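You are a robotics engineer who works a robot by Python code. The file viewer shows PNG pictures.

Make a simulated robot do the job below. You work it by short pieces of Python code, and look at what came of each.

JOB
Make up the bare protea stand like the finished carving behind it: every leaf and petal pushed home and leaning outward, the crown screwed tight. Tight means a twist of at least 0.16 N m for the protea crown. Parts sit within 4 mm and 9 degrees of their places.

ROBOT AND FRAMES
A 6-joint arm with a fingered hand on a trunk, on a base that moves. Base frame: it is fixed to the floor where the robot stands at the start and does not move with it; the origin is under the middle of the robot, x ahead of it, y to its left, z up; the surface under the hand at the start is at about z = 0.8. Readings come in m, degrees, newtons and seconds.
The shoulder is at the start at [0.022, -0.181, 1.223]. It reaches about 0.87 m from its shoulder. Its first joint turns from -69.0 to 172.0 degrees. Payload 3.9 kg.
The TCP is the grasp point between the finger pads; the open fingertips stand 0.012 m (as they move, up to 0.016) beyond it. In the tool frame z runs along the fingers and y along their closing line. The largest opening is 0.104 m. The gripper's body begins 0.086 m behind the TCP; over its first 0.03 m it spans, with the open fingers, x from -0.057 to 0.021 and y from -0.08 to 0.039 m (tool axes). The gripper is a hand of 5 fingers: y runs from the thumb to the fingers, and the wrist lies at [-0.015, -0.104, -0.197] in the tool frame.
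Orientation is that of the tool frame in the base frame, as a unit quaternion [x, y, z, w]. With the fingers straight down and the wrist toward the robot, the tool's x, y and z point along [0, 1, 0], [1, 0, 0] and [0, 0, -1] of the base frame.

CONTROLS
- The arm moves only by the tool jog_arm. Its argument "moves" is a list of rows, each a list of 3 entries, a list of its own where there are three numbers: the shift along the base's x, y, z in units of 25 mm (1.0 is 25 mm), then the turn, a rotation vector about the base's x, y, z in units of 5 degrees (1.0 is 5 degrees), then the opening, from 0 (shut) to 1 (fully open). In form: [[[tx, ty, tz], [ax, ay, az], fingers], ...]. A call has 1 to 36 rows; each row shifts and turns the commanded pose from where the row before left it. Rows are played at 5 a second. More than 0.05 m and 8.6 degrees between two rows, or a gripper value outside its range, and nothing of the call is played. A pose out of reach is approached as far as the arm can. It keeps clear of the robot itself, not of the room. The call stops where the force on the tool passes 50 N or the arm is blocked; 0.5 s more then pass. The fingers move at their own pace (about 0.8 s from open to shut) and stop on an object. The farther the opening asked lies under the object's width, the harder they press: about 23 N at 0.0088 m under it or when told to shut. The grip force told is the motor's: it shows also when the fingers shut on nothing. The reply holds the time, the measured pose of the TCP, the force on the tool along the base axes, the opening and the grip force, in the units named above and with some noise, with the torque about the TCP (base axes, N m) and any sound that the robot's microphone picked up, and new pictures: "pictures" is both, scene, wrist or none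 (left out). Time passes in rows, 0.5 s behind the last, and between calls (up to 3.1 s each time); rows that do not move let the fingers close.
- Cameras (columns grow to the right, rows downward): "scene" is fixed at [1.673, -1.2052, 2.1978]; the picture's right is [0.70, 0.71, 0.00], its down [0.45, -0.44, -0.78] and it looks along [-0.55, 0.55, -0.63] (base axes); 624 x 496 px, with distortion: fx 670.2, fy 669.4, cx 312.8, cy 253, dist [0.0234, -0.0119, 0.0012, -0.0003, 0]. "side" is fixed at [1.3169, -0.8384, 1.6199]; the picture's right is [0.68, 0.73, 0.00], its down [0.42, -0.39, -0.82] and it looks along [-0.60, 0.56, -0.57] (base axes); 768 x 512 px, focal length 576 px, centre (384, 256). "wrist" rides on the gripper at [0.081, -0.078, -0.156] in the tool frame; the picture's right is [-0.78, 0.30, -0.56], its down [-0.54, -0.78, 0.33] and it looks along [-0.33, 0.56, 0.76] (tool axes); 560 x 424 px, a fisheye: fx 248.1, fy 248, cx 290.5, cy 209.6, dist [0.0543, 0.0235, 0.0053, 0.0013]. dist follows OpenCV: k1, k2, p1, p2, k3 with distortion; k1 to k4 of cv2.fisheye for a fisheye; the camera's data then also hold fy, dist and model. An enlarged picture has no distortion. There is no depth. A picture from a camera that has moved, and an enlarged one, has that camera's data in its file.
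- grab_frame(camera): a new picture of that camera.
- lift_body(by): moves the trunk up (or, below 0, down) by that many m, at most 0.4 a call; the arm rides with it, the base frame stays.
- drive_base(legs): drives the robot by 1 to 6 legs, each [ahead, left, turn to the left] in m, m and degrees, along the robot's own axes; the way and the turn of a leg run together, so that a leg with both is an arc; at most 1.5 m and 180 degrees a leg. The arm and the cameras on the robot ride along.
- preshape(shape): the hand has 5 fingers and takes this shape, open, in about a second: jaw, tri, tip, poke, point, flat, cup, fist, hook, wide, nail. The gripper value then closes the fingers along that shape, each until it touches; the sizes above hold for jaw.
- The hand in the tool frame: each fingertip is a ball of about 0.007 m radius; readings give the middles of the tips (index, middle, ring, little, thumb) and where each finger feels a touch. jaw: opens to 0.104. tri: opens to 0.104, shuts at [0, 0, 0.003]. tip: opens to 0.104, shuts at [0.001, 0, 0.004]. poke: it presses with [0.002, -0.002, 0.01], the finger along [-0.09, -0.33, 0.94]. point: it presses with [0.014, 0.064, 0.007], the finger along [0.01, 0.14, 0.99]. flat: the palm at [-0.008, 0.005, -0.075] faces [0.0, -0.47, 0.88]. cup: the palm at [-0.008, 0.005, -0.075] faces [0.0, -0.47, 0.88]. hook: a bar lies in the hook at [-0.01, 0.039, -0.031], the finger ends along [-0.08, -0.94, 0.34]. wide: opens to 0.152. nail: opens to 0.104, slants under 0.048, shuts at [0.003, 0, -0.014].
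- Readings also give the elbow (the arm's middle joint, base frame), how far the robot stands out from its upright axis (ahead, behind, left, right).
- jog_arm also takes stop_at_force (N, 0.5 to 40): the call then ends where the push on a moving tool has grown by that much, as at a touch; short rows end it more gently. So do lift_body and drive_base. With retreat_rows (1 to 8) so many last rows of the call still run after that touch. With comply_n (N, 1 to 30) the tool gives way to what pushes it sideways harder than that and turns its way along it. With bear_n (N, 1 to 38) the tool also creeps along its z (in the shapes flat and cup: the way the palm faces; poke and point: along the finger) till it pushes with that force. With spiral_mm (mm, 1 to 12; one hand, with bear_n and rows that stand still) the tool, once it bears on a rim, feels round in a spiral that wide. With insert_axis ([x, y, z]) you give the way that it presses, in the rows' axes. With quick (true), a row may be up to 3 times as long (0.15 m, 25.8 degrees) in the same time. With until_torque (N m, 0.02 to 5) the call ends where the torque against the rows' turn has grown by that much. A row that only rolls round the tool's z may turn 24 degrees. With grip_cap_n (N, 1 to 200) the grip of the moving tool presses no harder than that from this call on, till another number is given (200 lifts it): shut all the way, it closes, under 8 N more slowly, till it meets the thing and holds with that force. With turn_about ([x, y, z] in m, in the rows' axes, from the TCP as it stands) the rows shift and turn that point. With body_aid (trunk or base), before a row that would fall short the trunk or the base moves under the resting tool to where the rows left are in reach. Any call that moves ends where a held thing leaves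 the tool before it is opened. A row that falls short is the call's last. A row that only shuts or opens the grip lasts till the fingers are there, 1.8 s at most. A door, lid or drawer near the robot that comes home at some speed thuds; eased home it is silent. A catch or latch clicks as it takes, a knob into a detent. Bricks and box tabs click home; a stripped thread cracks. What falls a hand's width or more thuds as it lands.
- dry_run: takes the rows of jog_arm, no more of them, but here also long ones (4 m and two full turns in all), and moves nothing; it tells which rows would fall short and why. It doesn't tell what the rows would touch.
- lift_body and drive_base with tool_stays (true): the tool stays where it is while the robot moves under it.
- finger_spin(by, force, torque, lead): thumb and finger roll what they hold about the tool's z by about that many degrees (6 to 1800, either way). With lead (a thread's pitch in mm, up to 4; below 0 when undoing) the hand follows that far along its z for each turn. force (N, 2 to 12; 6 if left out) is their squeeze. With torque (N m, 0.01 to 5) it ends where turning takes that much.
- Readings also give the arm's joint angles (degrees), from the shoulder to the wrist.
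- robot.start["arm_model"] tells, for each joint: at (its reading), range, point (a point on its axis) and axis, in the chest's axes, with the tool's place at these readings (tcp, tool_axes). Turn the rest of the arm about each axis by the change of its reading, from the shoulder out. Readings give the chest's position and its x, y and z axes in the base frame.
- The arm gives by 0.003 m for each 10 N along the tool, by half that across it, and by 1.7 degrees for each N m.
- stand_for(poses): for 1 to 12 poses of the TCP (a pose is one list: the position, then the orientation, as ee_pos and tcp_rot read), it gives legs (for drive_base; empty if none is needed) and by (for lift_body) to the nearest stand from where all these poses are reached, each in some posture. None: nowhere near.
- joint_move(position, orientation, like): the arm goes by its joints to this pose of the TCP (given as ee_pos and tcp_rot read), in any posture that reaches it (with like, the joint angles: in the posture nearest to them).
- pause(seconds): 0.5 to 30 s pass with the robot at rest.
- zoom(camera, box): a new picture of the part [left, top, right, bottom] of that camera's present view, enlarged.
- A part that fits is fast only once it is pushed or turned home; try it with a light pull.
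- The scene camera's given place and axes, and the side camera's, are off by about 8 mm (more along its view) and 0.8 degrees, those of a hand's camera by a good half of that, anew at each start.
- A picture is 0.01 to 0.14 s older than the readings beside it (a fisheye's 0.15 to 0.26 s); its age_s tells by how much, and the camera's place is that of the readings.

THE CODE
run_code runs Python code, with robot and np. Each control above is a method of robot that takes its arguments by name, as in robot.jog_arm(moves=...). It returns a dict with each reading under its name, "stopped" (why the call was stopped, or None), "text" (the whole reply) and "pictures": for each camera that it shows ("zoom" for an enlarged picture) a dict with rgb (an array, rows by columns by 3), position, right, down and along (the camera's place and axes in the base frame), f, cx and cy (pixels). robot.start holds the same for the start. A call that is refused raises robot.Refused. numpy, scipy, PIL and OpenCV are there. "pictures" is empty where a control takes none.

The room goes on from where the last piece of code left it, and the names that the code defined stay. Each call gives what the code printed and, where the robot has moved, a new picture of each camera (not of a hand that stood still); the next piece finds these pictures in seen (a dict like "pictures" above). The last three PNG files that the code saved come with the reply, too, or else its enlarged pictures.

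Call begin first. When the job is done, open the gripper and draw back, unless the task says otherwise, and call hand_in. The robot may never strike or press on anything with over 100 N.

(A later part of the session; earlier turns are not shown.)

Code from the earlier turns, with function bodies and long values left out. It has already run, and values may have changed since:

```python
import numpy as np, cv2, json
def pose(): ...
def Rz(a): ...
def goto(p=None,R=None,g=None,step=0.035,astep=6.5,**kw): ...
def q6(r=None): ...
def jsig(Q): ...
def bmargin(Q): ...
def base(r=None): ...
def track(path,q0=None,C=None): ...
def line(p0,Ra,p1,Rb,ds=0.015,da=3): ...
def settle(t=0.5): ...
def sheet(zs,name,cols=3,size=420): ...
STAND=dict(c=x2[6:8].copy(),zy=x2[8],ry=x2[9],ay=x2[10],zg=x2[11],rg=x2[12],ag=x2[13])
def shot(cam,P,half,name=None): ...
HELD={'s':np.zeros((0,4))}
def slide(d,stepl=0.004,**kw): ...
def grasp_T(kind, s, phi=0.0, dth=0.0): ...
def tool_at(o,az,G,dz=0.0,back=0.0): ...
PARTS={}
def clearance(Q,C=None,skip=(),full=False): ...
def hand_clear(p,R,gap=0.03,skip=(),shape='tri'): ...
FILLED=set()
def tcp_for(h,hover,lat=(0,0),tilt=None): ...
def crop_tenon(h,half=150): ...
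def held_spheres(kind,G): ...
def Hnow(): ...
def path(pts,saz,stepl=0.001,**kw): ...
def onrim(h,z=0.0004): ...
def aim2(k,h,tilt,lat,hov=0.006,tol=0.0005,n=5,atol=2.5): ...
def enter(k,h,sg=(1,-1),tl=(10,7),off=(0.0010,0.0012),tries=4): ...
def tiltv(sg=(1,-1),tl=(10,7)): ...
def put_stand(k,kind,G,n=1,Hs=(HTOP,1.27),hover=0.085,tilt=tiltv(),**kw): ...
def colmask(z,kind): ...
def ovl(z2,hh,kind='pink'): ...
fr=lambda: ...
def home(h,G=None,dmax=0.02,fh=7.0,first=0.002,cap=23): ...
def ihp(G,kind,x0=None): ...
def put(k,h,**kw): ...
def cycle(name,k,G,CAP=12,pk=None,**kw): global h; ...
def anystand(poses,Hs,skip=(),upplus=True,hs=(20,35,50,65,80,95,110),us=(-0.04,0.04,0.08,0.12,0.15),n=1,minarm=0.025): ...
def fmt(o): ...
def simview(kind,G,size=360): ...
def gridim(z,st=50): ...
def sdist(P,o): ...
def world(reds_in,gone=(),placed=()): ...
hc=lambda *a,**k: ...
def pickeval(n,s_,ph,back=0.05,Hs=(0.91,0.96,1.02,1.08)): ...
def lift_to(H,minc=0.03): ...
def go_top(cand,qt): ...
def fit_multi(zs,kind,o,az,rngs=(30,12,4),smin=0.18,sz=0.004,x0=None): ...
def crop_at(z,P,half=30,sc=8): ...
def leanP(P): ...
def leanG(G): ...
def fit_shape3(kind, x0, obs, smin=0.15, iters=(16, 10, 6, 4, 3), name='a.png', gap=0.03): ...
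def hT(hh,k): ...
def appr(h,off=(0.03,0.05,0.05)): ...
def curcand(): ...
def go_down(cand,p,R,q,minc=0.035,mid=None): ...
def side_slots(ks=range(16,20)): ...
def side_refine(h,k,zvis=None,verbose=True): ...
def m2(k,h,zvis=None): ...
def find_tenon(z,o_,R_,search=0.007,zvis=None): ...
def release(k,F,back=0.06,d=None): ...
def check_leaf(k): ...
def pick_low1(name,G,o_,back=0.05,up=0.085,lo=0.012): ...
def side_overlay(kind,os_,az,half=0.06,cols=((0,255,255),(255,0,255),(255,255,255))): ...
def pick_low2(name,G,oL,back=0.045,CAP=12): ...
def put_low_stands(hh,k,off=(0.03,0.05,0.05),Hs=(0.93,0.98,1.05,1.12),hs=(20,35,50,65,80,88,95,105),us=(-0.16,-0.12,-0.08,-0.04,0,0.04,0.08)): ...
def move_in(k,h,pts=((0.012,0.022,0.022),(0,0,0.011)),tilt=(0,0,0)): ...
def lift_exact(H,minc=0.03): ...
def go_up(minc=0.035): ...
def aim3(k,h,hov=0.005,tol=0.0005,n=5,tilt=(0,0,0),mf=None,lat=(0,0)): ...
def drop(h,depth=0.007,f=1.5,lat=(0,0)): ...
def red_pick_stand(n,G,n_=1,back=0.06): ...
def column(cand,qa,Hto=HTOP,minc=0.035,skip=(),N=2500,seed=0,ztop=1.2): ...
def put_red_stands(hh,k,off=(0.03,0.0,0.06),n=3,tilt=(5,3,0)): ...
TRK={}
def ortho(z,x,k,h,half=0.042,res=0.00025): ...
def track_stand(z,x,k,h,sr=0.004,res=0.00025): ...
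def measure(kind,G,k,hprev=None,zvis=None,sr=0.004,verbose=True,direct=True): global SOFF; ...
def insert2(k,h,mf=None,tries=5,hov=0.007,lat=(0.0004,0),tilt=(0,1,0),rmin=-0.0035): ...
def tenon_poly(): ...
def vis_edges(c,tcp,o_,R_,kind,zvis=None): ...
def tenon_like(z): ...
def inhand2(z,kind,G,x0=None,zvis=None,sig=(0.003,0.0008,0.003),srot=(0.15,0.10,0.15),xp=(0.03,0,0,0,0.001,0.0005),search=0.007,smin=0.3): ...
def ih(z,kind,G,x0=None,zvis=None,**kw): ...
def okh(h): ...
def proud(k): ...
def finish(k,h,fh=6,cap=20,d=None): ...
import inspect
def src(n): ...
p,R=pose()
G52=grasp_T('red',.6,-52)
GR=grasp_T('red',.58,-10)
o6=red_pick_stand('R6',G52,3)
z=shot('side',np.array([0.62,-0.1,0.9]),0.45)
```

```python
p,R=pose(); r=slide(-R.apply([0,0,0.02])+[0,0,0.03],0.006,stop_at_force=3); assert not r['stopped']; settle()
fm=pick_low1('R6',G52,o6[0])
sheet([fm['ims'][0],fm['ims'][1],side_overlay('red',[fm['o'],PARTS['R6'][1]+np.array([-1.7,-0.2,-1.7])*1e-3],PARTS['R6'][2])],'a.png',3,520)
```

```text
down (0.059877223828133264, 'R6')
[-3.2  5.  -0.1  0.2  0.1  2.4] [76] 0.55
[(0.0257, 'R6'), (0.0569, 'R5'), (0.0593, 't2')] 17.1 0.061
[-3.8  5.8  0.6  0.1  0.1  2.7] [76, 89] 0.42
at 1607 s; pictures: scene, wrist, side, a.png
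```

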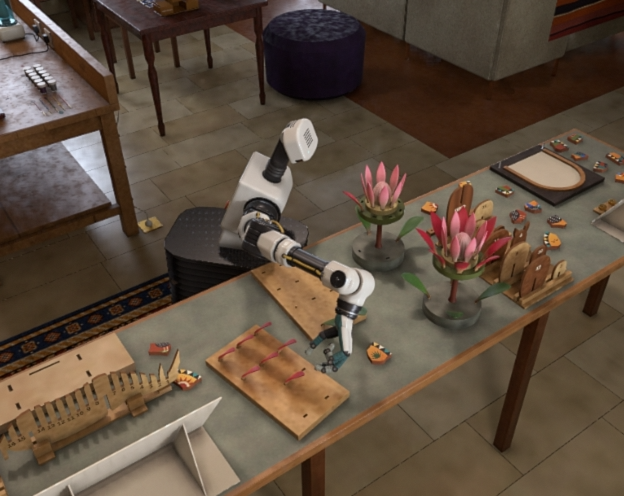

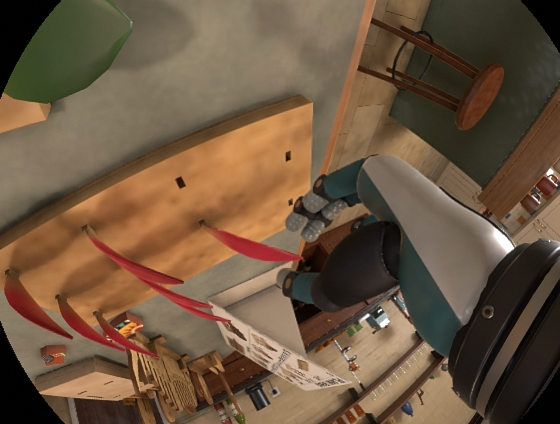

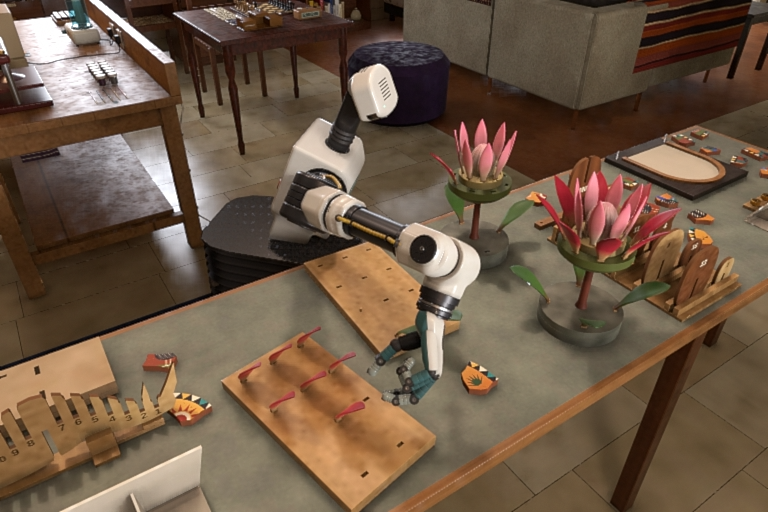

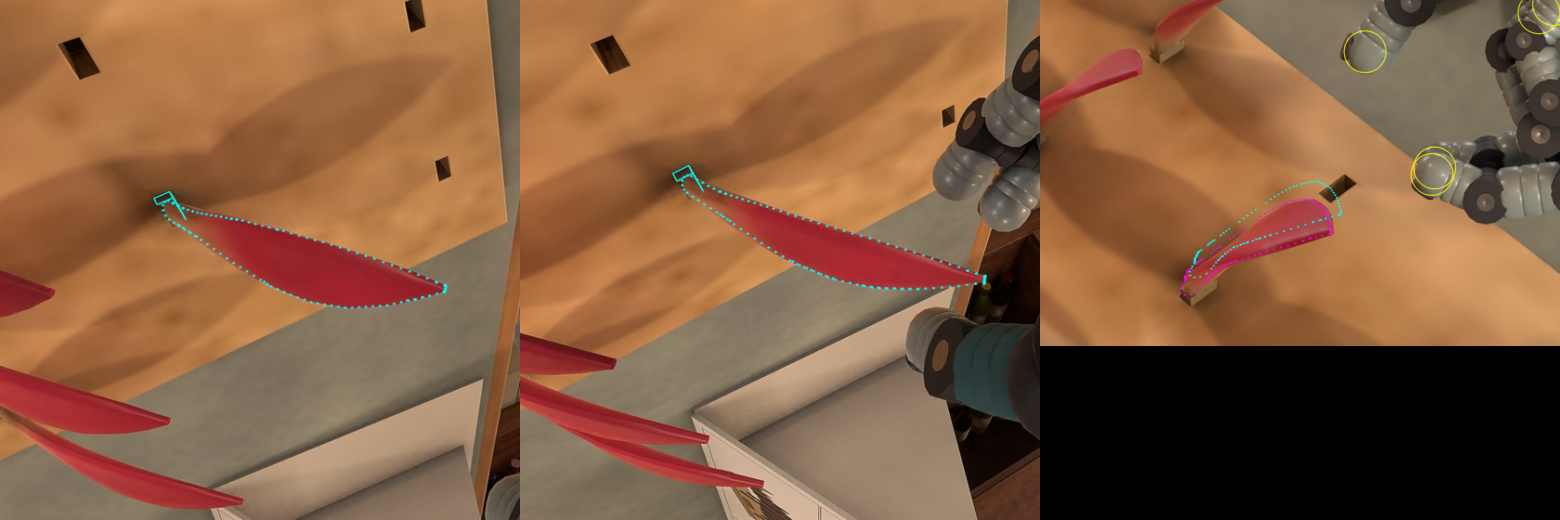

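```python
oL=PARTS['R6'][1]+np.array([-1.7,0.2,-1.5])*1e-3
zC,zD=pick_low2('R6',G52,oL)
p,R=pose(); d=-R.apply([0,0,0.02])+[0,0,0.04]; Q=track(line(p,R,p+d,R)); print(clearance(Q,full=True))
r=slide(d,0.006,stop_at_force=3); settle()
hh=ihp(G52,'red'); sheet([np.asarray(zC['rgb']),np.asarray(zD['rgb']),hh['im']],'a.png',3,520)
o_,h=put_red_stands(hh,14)
```

```text
[(0.0435, 't2'), (0.0552, 'R5'), (0.059, 'R4')]
[(0.023, 't2'), (0.0338, 'R4'), (0.041, 'L1')] 23.4 0.055
  closed 0.0084 11.8 [-0.41, -0.1, 0.27] ['touch: [[0.0066, 0.0037, 0.0036], [-0.0091, 0.0037, 0.0021], -, -, [-0.0007, -0.0021, 0.0021]]']
[(0.02, 'R4'), (0.0377, 't2'), (0.0456, 'R5')]
  in hand [ 0.8 -2.8 -1.4] [1.9 1.  0. ] 22 1.8 14 0.55
0.57 [0.12, 0.25, 35.0, 1.34] [-50, 129, 81, -52, 84, -115] 0.087 M3
0.56 [0.12, 0.1, 50.0, 1.34] [-51, 127, 79, -44, 85, -106] 0.078 M3
0.40 [0.06, 0.25, 35.0, 1.27] [-47, 132, 67, -50, 95, -126] 0.097 M3
[(0.01047938581216183, 'P0'), (0.011252289876281494, 'P0'), (0.026568545784380827, 'P0')] (0.0131, 'P0') (0.0334, 'M2')
at 1624 s; pictures: scene, wrist, side, a.png
```

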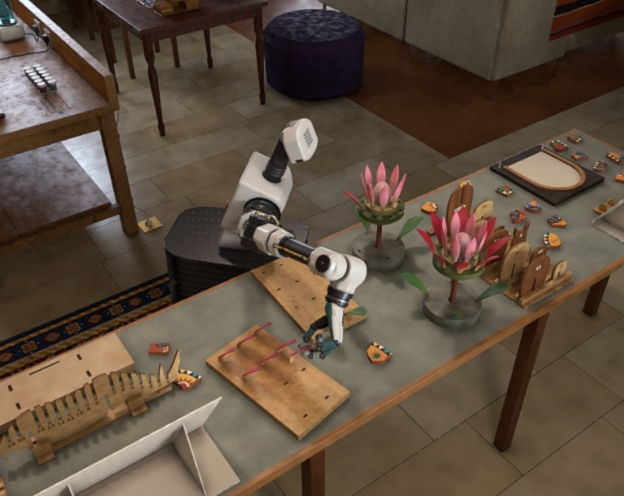

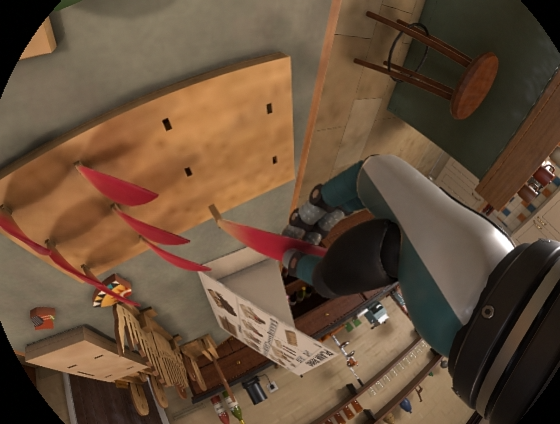

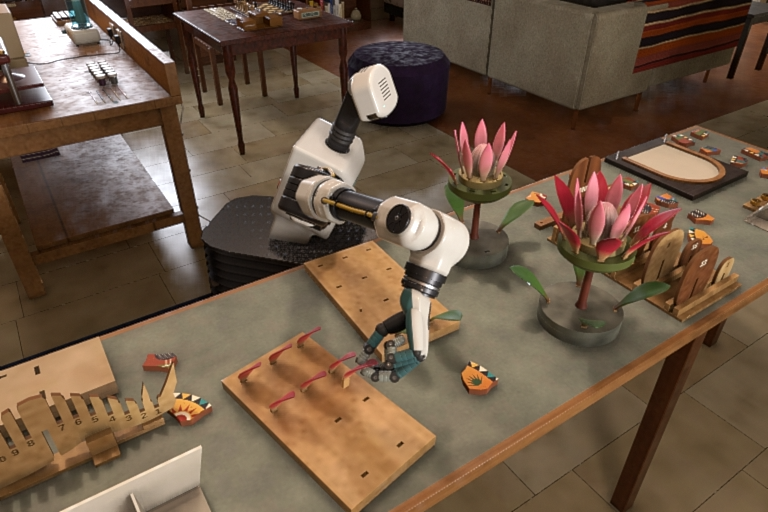

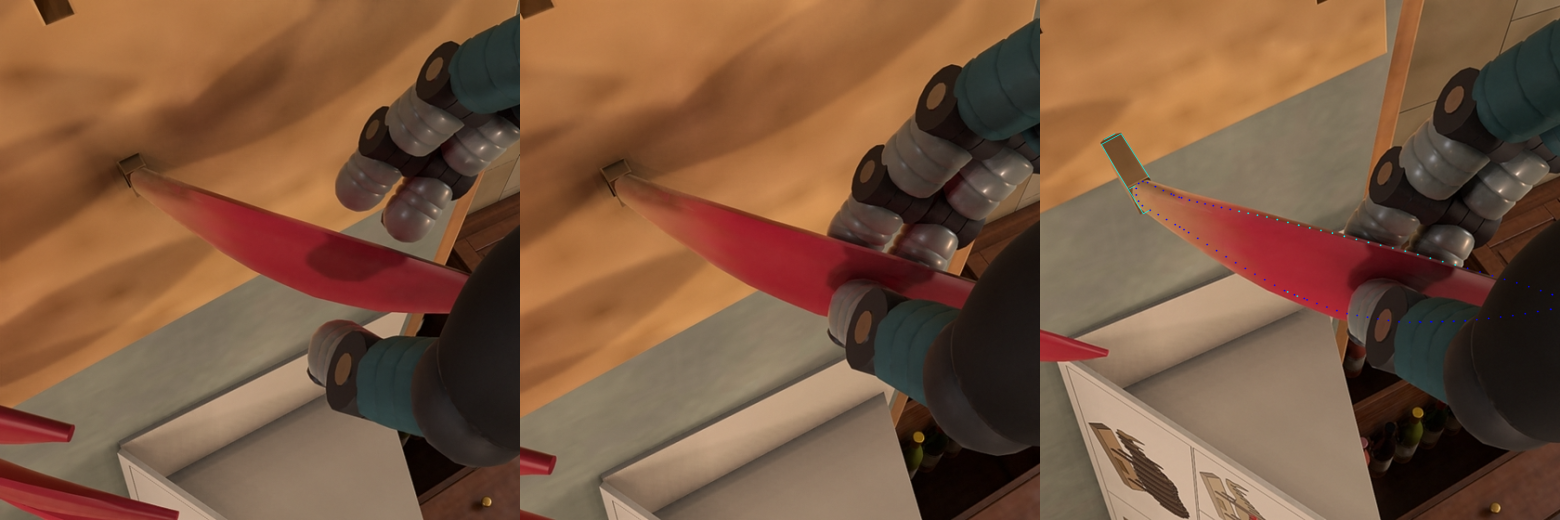

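```python
p,R=pose(); d=np.array([0,0,0.04]); print(clearance(track(line(p,R,p+d,R)),full=True)); r=slide(d,0.008,stop_at_force=3); settle()
s,c,q,a=o_[0]; k=14
go_up(); print(go_down(c,*appr(h,(0.03,0,0.06)),q))
SOFF=np.zeros(4); TRK.clear()
h=measure('red',G52,k,hh,sr=0.007)
sheet([h['im'],np.asarray(h['zs']['rgb'])],'a.png',2,600)
```

```text
[(0.0233, 'R4'), (0.0472, 'R5'), (0.074, 'R3')]
(0.02656850476299524, 'P0')
err [29.4 -1.7 64.1] rot [-1.2  1.2 -4.9] | hand [ 4.9 -0.4  0.7] [0.7 0.4 0.5] 27 0.8 14 0.39 | stand [ 2.2  3.8 -0.2 -0. ] [14, 15]
at 1648 s; pictures: scene, wrist, side, a.png
```

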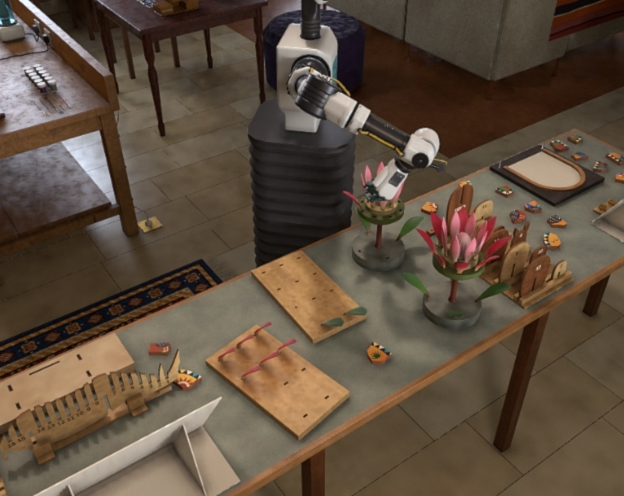

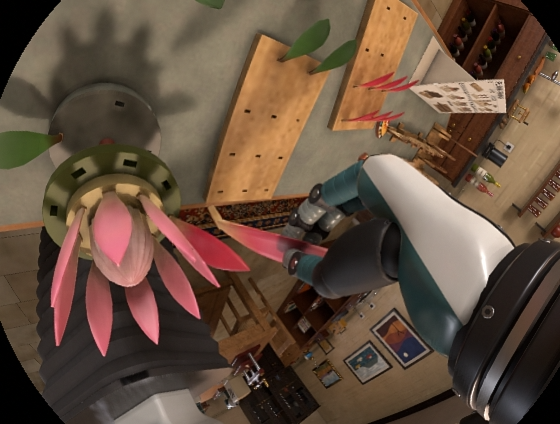

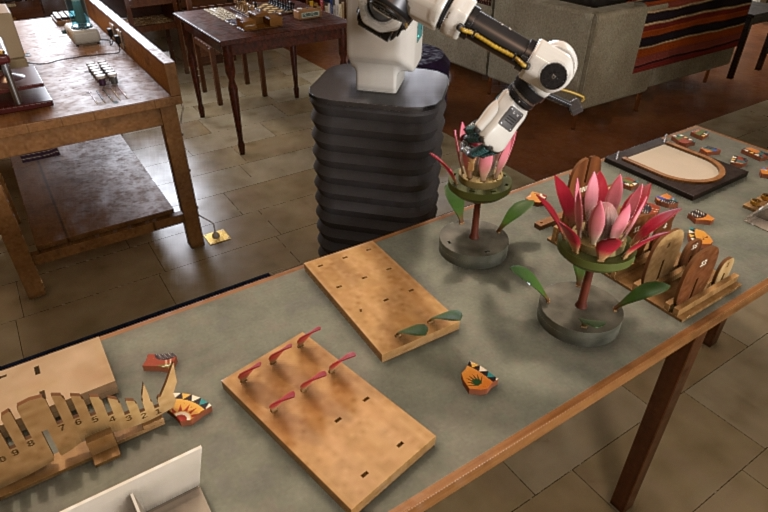

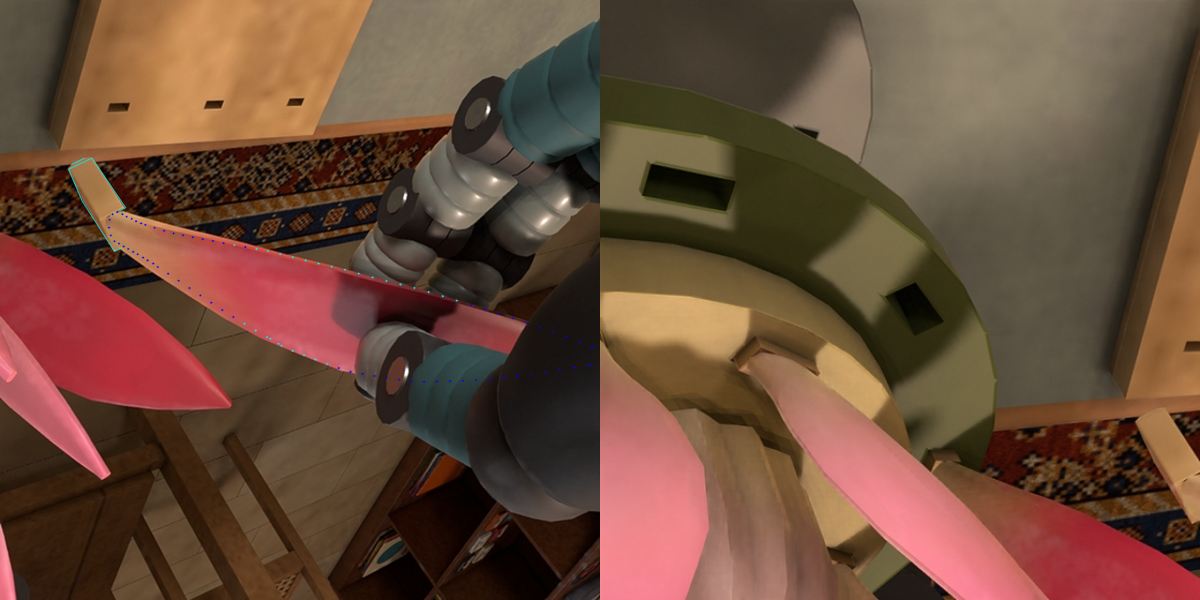

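```python
def near(k,h,pts=((0.008,0,0.03),(0.001,0,0.015)),tilt=(0,1,0)):
    for a,b,z in pts:
        p,R=tcp_for(h,z,(a,b),tilt); Q=track(line(*pose(),p,R)); c=clearance(Q,skip=['bowl','disc'],full=True); print('  move',c); assert c[0][0]>0.005
        r=goto(p,R,step=0.006,astep=2,stop_at_force=2.5); assert not r['stopped']; settle()
        h=measure(HELD['kind'],HELD['G'],k,h)
    return h
h=near(k,h); h=side_refine(h,k)
sheet([h['im'],crop_tenon(h,170),h['sim']],'a.png',3,520)
```

```text
move [(0.0111, 'P0'), (0.0136, 'P1'), (0.033, 'crown')]
err [ 9.  -1.2 27.8] rot [0.5 0.6 2.6] | hand [ 3.1 -1.9 -0.5] [ 1.3  0.7 -0.2] 23 2.7 14 0.63 | stand [ 2.5  3.9 -0.3 -0. ] [14, 15] trk [-0.04  0.05] 0.65
  move [(0.0065, 'P0'), (0.0089, 'P1'), (0.0257, 'crown')]
err [ 0.6 -3.3 12.7] rot [-2.  -0.8 -1.6] | hand [ 3.9 -2.6  2.4] [2.4 0.9 3.4] 30 1.1 14 1.07 | stand [ 3.7  3.3 -0.2  0. ] [14, 15] trk [-0.05 -0.02] 0.86
   two views [ 0.41  2.93 18.47] depth -8.5 residual 0.6 score 1.5
at 1652 s; pictures: scene, wrist, side, a.png
```

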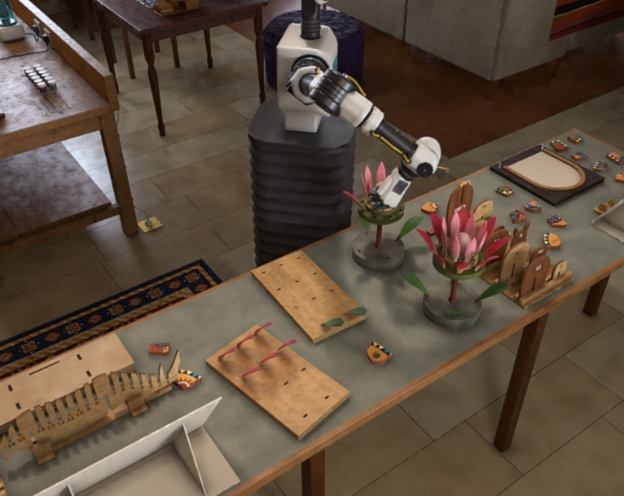

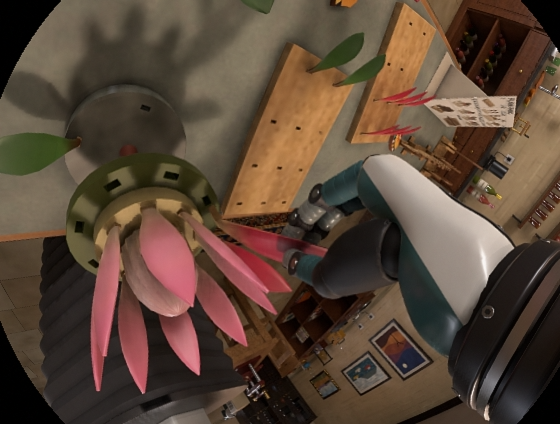

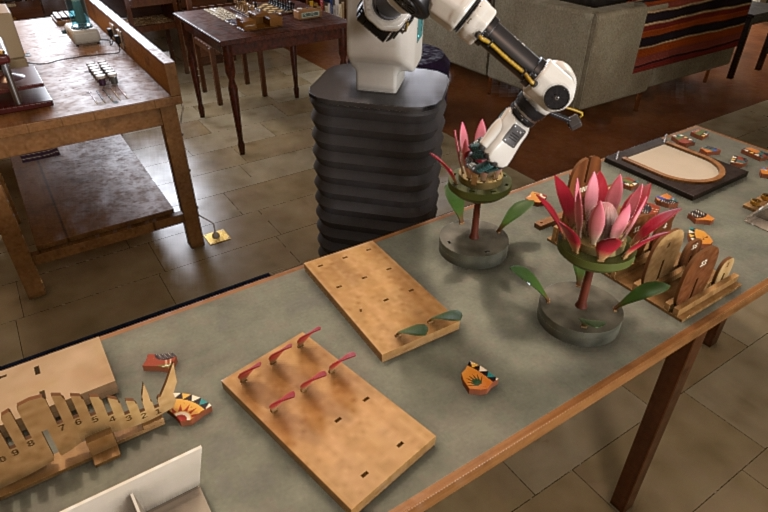

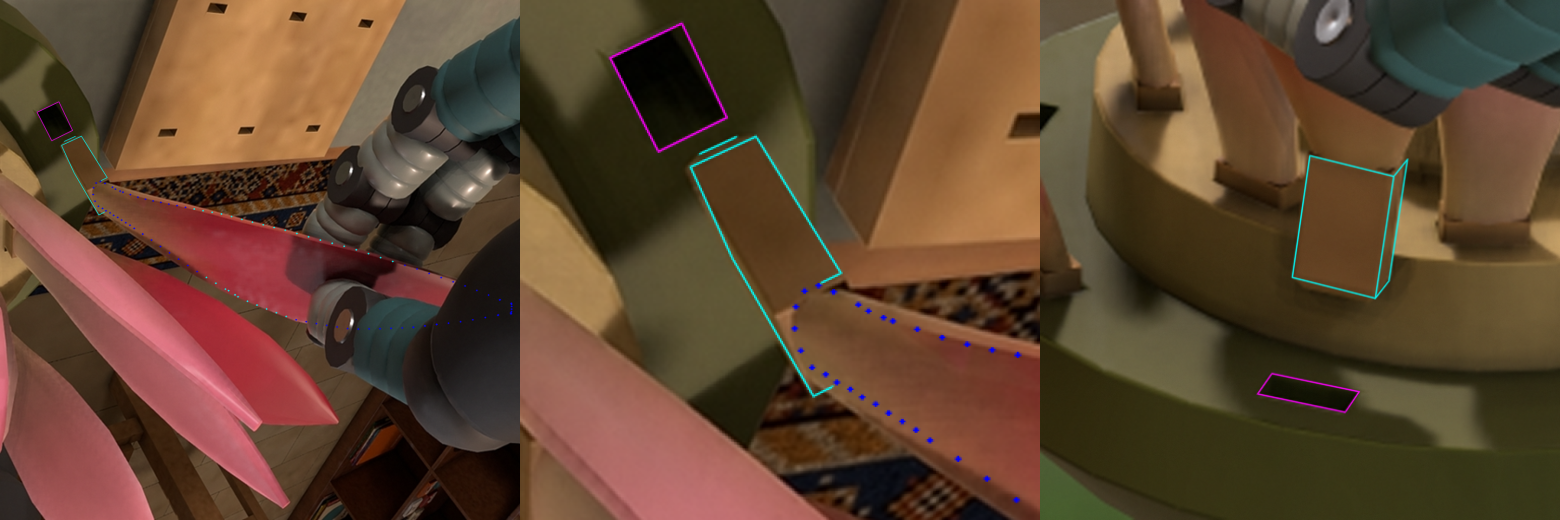

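```python
p,R=pose(); d=Rz(h['slot'][1]).apply(np.array([0,0,-0.019])-h['e2']); print(hand_clear(p+d,R,gap=0.008),hand_clear(p+d,R,gap=0.028))
h=m2(k,h)
h,ims,ok=insert2(k,h); print(ok); sheet(ims[-6:],'a.png',3,420)
```

```text
[(0.0205, 'P0'), (0.0251, 'P1'), (0.0384, 'M10')] [(0.013, 'P0'), (0.0165, 'P1'), (0.0384, 'M10')]
err [ 0.6 -2.9 13. ] rot [-1.8 -0.7 -1.6] | hand [ 3.9 -2.4  2.3] [2.3 0.9 3.2] 30 0.9 14 1.21 | stand [ 3.7  3.3 -0.2  0. ] [14, 15] trk [0. 0.] 0.96
   two views [ 0.39  2.94 18.42] depth -8.0 residual 0.48 score 1.5
doubtful
False
at 1652 s; pictures: a.png
```

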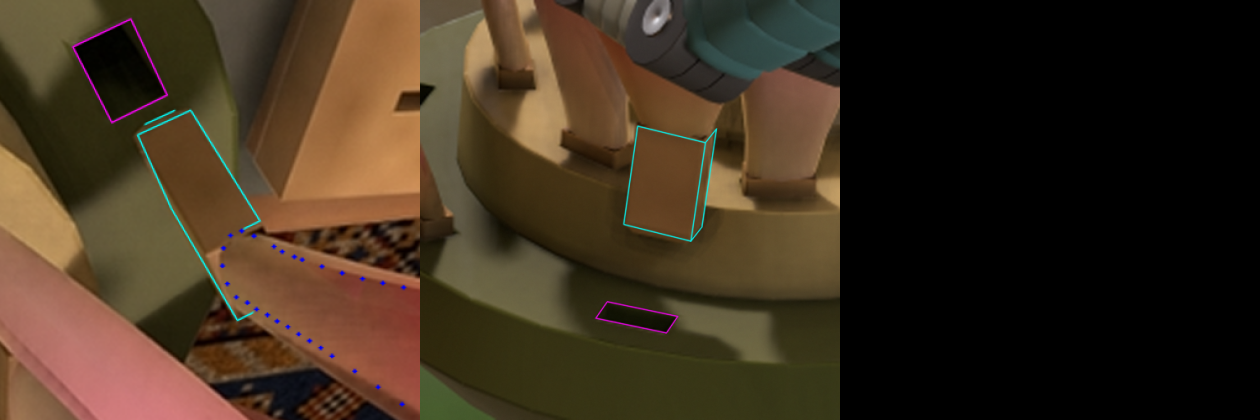

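```python
e=h['e2']-np.array([0.0004,0,0.009]); r=path([-e],h['slot'][1],stepl=0.003,stop_at_force=2); assert not r['stopped']; settle()
h['x']=hh['x'].copy(); h=m2(k,h)
sheet([h['im'],crop_tenon(h,170),h['sim']],'a.png',3,520)
```

```text
err [ 0.7 -2.6  5.8] rot [-0.7  0.5 -1.8] | hand [ 4.1 -1.4  1. ] [1.4 0.3 0.7] 28 1.2 14 0.54 | stand [ 1.6  3.1 -0.2  0. ] ['t'] TRACKED 0.80
   two views [ 0.75 -0.72  7.18] depth -2.3 residual 0.65 score 1.62
at 1654 s; pictures: scene, wrist, side, a.png
```

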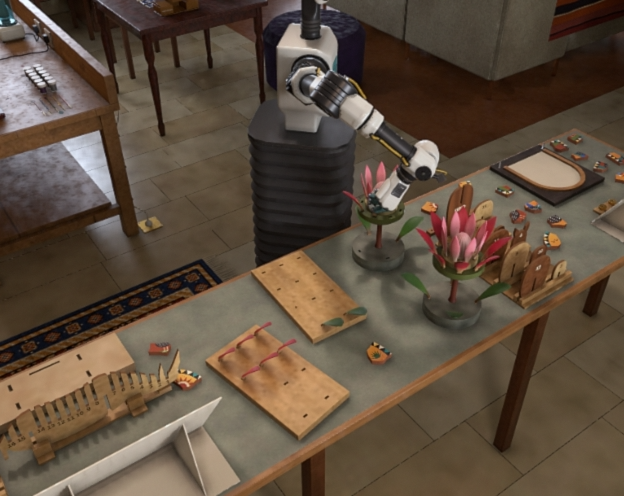

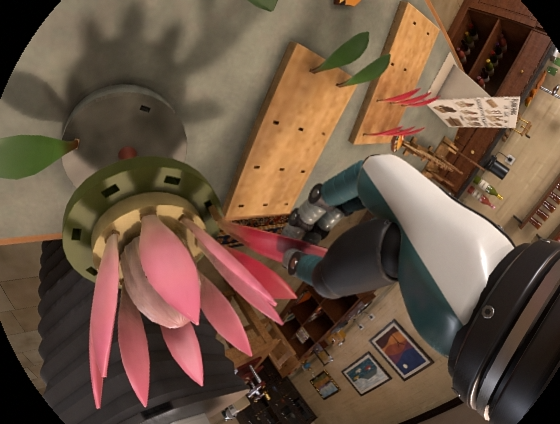

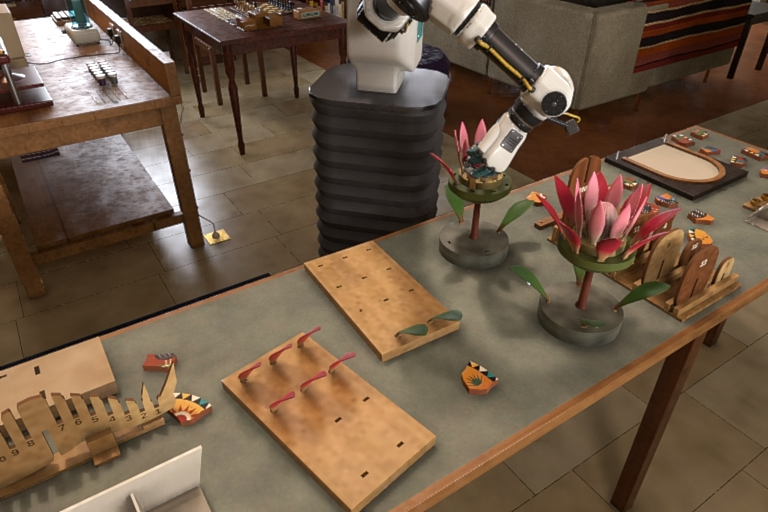

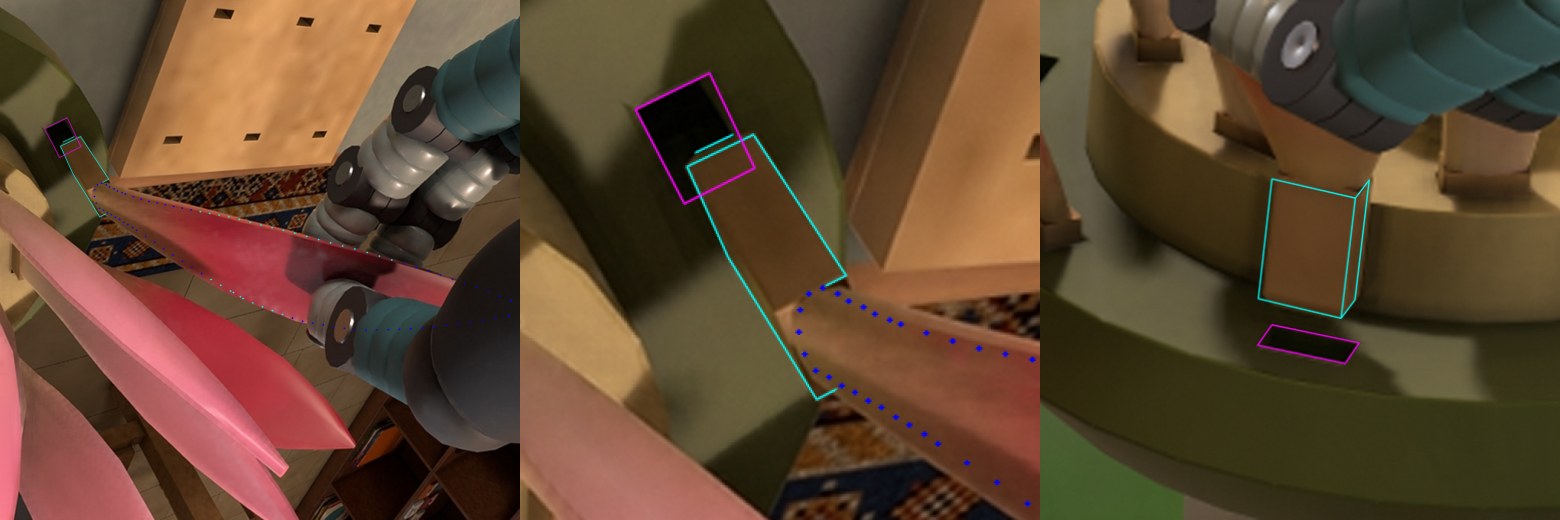

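```python
h,ims,ok=insert2(k,h); print(ok); sheet(ims[-6:],'a.png',3,420)
```

```text
err [ 0.4 -1.4  6.2] rot [-0.7  0.5 -1.7] | hand [ 4.  -1.4  0.9] [1.5 0.1 0.2] 28 0.7 14 0.68 | stand [ 1.5  2.9 -0.2  0. ] ['t'] TRACKED 0.78
   two views [ 0.36 -0.18  7.06] depth -1.5 residual 0.53 score 1.6
  drop False 14.0 [-0.2  0.3  0. ]
err [ 0.3 -3.6 -9. ] rot [-1.5  0.3 -2.2] | hand [ 4.6 -2.   1.8] [1.1 0.6 1.9] 28 1.8 8 0.42 | stand [ 2.2  3.3 -0.2  0. ] ['t'] TRACKED 0.74
   two views [ 0.26 -0.43 -6.21] depth -4.2 residual 0.12 score 1.13
True
at 1660 s; pictures: scene, wrist, side, a.png
```

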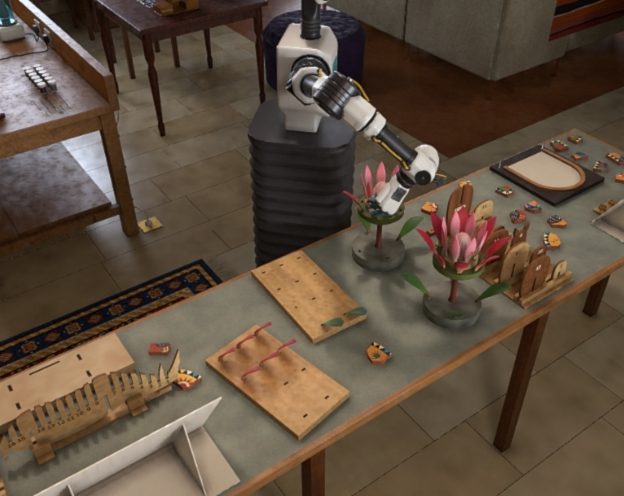

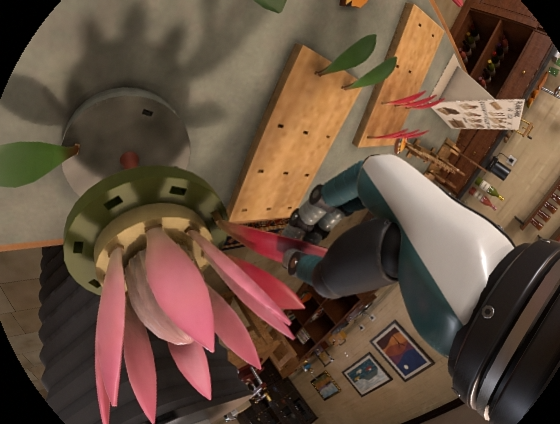

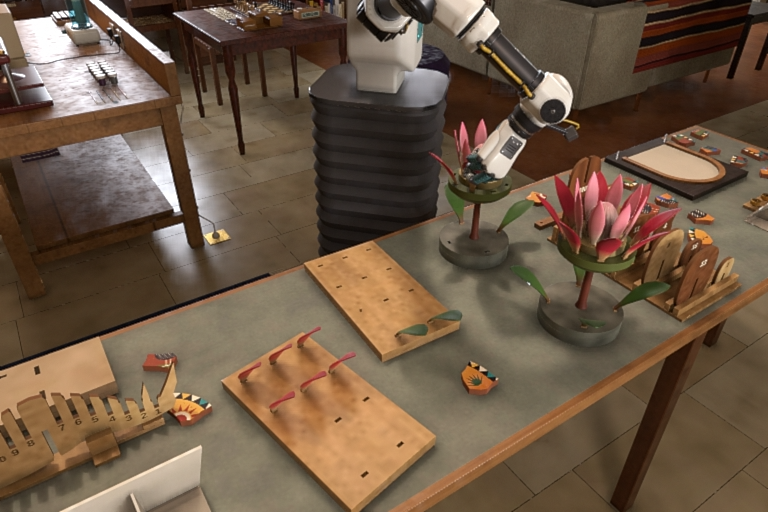

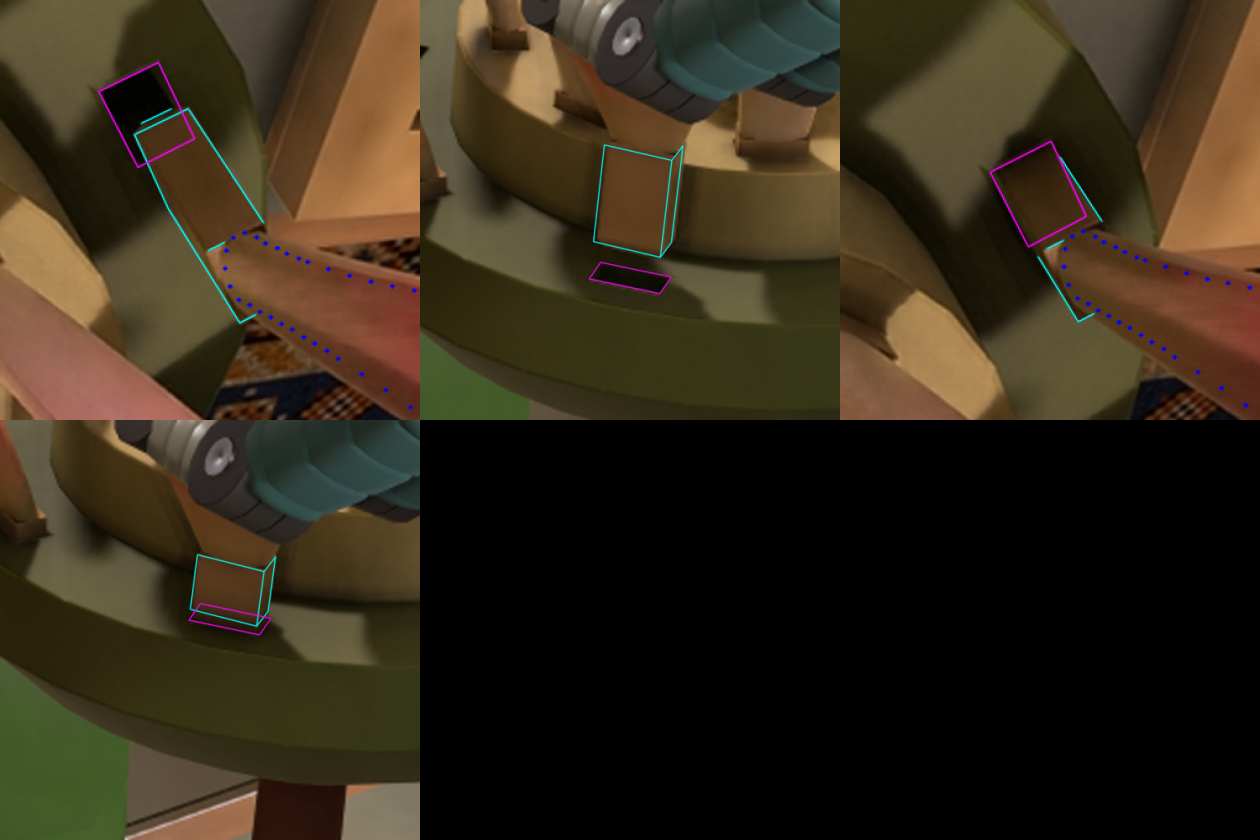

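```python
ims=finish(k,h); sheet(ims,'a.png',4,400)
```

```text
home 3.1:[0.3, 0.1, 0.3] 4.0:[0.6, 0.5, -0.1] 5.8:[0.3, -0.1, 0.2] 7.8:[-0.3, 0.3, 0.0] 9.0:[1.7, -0.0, 3.0] 8.7:[2.7, 0.2, 5.8] 9.1:[3.7, -0.2, 7.5]
  retreat [1.1 0.4 2.5] [(0.0148, 'P0'), (0.0238, 'P1'), (0.0326, 'M11')]
  seat [ 0.8  0.6  0.1  0.1 -0.1  2.9] [54] 0.36
at 1677 s; pictures: scene, wrist, side, a.png
```

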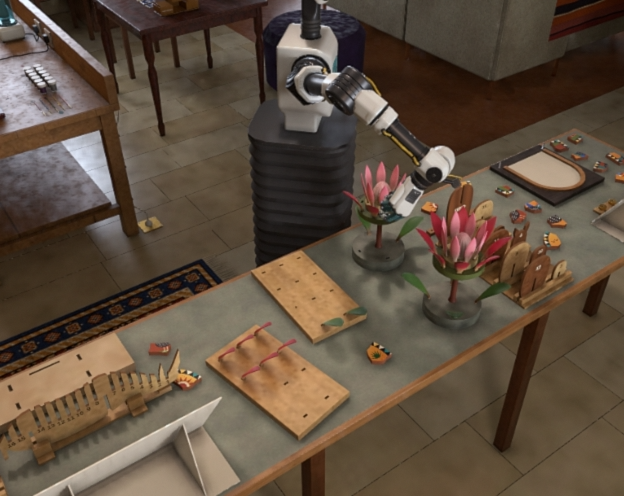

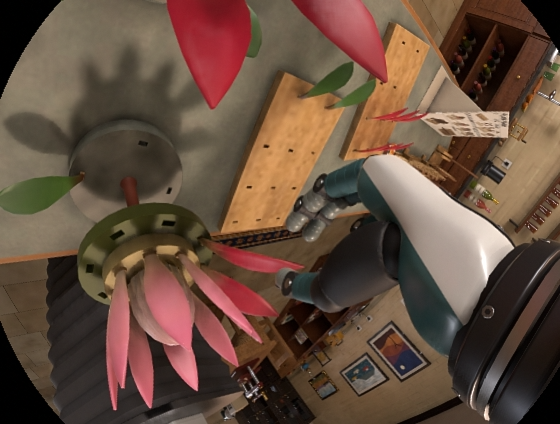

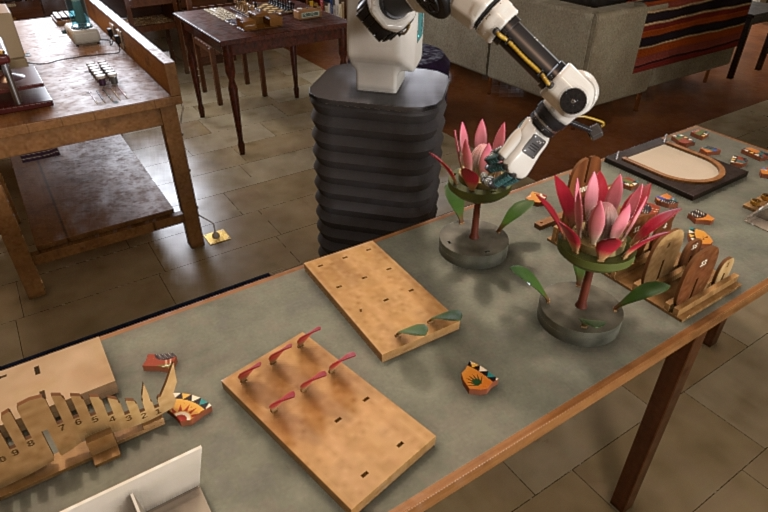

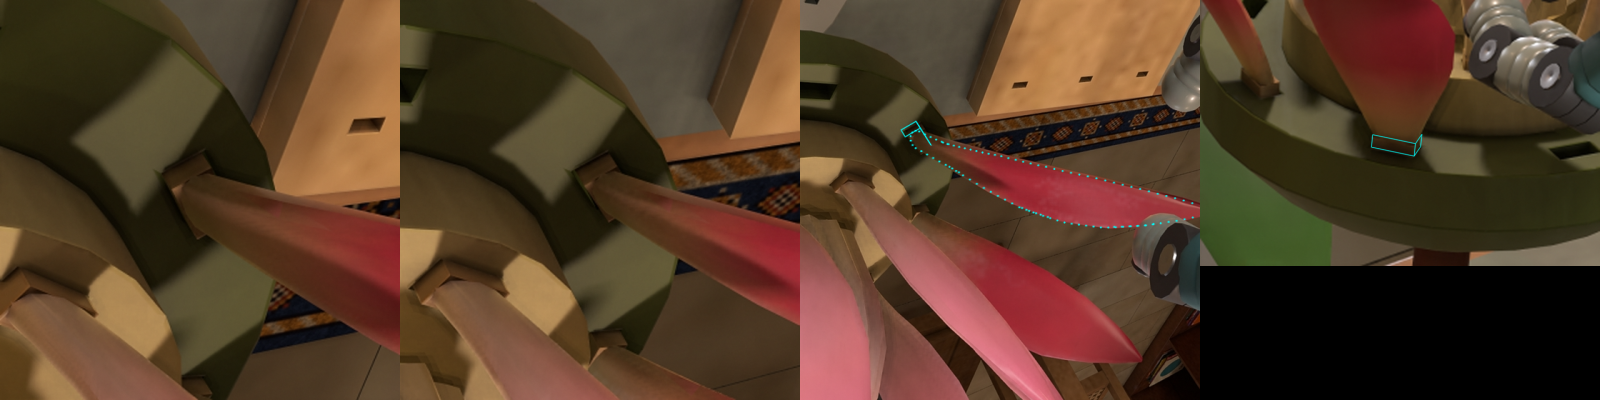

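```python
def rise(opts=None,minc=0.012):
    p,R=pose(); best=None; c0=clearance(q6())[0]
    for a in (0,0.015,0.03):
        for z in (0.03,0.05):
            for b in (0,0.02):
                rad=p-np.r_[STAND['c'][:2],p[2]] if isinstance(STAND,dict) else p-np.r_[0.5799,0.1439,p[2]]; rad/=np.linalg.norm(rad)
                d=-R.apply([0,0,a])+[0,0,z]+rad*b
                try: Q=track(line(p,R,p+d,R))
                except Exception as e: continue
                if Q is None or bmargin(Q).min()<6 or jsig(Q).min()<0.035: continue
                cm=clearance(Q)[0]; ce=clearance(Q[-1])[0]
                if cm<min(minc,c0-0.002): continue
                if best is None or ce+cm>best[0]: best=(ce+cm,d,cm,ce)
    print('  rise',np.round(best[1],3),round(best[2],3),round(best[3],3)); r=slide(best[1],0.007,stop_at_force=3); assert not r['stopped']; settle()
print(STAND)
rise()
o5=red_pick_stand('R5',GR,3)
for x in o5: print(fmt([x]))
```

```text
{'c': array([0.5799, 0.1439]), 'zy': np.float64(1.021350299486521), 'ry': np.float64(0.042239800275336276), 'ay': np.float64(0.7984991760713276), 'zg': np.float64(1.0042653178700003), 'rg': np.float64(0.06336697159474126), 'ag': np.float64(23.286171760404258), 'zb': np.float64(0.8444329660242792), 'rb': np.float64(0.06792478853905563), 'ab': np.float64(-21.897325051093205)}
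  rise [ 0.013 -0.001  0.058] 0.036 0.06
0.63 [0.12, 0.08, 20.0, 1.06] [-24, 119, 50, -54, 77, 158] 0.148 R4
0.62 [0.12, 0.08, 20.0, 1.0] [-6, 118, 51, -62, 86, 158] 0.148 R4
0.59 [0.12, 0.08, 20.0, 1.12] [-43, 121, 46, -43, 69, 156] 0.148 R4
at 1680 s; pictures: scene, wrist, side
```

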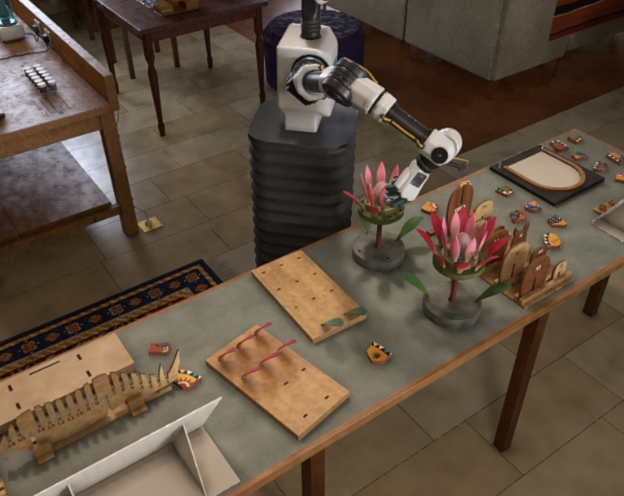

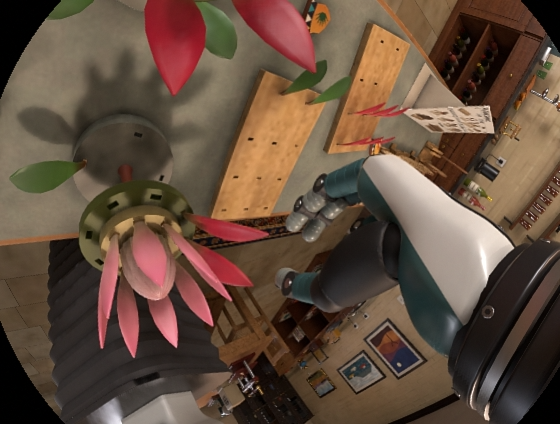

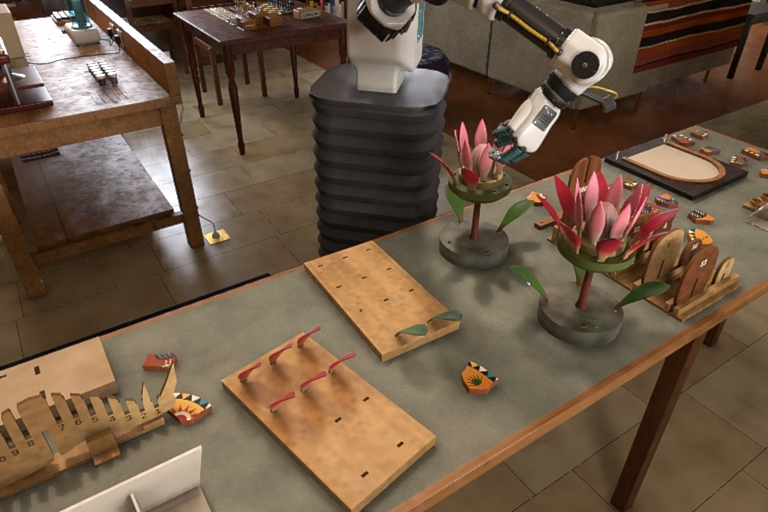

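```python
fm=pick_low1('R5',GR,o5[0])
TOFF=np.array([-1.7,0,-1.6])*1e-3
sheet([fm['ims'][0],fm['ims'][1],side_overlay('red',[fm['o'],PARTS['R5'][1]+TOFF],PARTS['R5'][2])],'a.png',3,520)
```

```text
Traceback (most recent call last):
  File "code210", line 1, in <module>
    fm=pick_low1('R5',GR,o5[0])
  File "code170", line 7, in pick_low1
    go_up(); print('down',go_down(c,*tool_at(o,az,Gt,back=back,dz=up),q))
                          ~~~~~~~^^^^^^^^^^^^^^^^^^^^^^^^^^^^^^^^^^^^^^^
  File "code162", line 18, in go_down
    qa,ok=ik6(*tochest(p,R,Cof(cand)),q); assert ok
                                                 ^^
AssertionError
at 1680 s; pictures: none, as the robot has not moved
```

```python
def red_pick_stand2(n,G,n_=3,back=0.05,up=0.06,hs=(20,28,35,50,65,80),Hs=(0.94,1.0,1.06,1.12,1.19),us=(-0.04,0.04,0.08,0.12,0.14)):
    _,o,az=PARTS[n]; Gt=leanG(G)
    return anystand([tool_at(o,az,Gt),tool_at(o,az,Gt,back=back),tool_at(o,az,Gt,dz=0.07),tool_at(o,az,Gt,back=back,dz=up)],Hs,skip=[n],hs=hs,us=us,n=n_,minarm=0.035)
for G_,nm in ((GR,'GR'),(grasp_T('red',.6,-25),'-25'),(grasp_T('red',.6,-35),'-35')):
    print(nm)
    for x in red_pick_stand2('R5',G_): print(fmt([x]))
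    _,o,az=PARTS['R5']; print(hand_clear(*tool_at(o,az,leanG(G_)),gap=0.028,skip=['R5']),hand_clear(*tool_at(o,az,leanG(G_),back=0.05,dz=0.06),gap=0.028))
```

```text
GR
0.51 [0.12, 0.08, 28.0, 1.06] [-7, 106, 47, -74, 87, 159] 0.144 R4
0.51 [0.12, 0.08, 28.0, 1.12] [-32, 109, 44, -58, 76, 157] 0.144 R4
0.44 [0.12, -0.0, 20.0, 1.12] [-47, 130, 50, -38, 69, 162] 0.144 R4
[(0.0217, 'R4'), (0.0325, 't2'), (0.037, 'R2')] [(0.0423, 'R5'), (0.0732, 'R4'), (0.0992, 'R2')]
-25
0.66 [0.12, 0.15, 20.0, 1.06] [-24, 118, 47, -66, 75, 148] 0.231 t1
0.64 [0.12, 0.15, 20.0, 1.0] [-5, 116, 49, -75, 84, 147] 0.177 t1
0.62 [0.12, 0.08, 20.0, 1.12] [-43, 126, 52, -55, 65, 158] 0.239 t2
[(0.0315, 't2'), (0.035, 'R4'), (0.0378, 'R2')] [(0.044, 'R5'), (0.0837, 'R4'), (0.0994, 'R2')]
-35
0.87 [0.12, 0.15, 20.0, 1.06] [-19, 117, 57, -79, 72, 152] 0.235 t2
0.86 [0.12, 0.15, 20.0, 1.12] [-39, 121, 52, -68, 62, 153] 0.235 t2
0.84 [0.12, 0.15, 20.0, 1.0] [1, 115, 59, -87, 82, 150] 0.178 t1
[(0.0298, 't2'), (0.0359, 'R4'), (0.0378, 'R2')] [(0.044, 'R5'), (0.0882, 'L1'), (0.0893, 'R4')]
at 1680 s; pictures: none, as the robot has not moved
```

```python
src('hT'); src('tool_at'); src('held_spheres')
def nomh(G): 
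    Rg=G[1]; return dict(T=(-Rg.inv().apply(G[0]),Rg.inv()))
sv=HELD['s']
for kk_ in (15,8):
  for G_,nm in ((GR,'GR'),(grasp_T('red',.6,-25),'-25'),(grasp_T('red',.6,-35),'-35')):
    print(kk_,nm); HELD['s']=held_spheres('red',G_)
    try: put_red_stands(nomh(G_),kk_,n=2)
    except Exception as e: print('ERR',e)
HELD['s']=sv
```

```text
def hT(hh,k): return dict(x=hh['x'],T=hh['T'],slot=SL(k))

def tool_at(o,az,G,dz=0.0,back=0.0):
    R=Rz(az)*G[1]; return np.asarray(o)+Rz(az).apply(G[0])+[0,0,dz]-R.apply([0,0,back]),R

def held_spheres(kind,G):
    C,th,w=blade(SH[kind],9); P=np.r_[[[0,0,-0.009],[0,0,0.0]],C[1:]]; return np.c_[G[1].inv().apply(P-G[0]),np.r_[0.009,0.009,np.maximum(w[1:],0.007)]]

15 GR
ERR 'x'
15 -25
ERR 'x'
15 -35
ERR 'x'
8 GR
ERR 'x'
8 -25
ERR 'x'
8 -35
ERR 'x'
at 1680 s; pictures: none, as the robot has not moved
```

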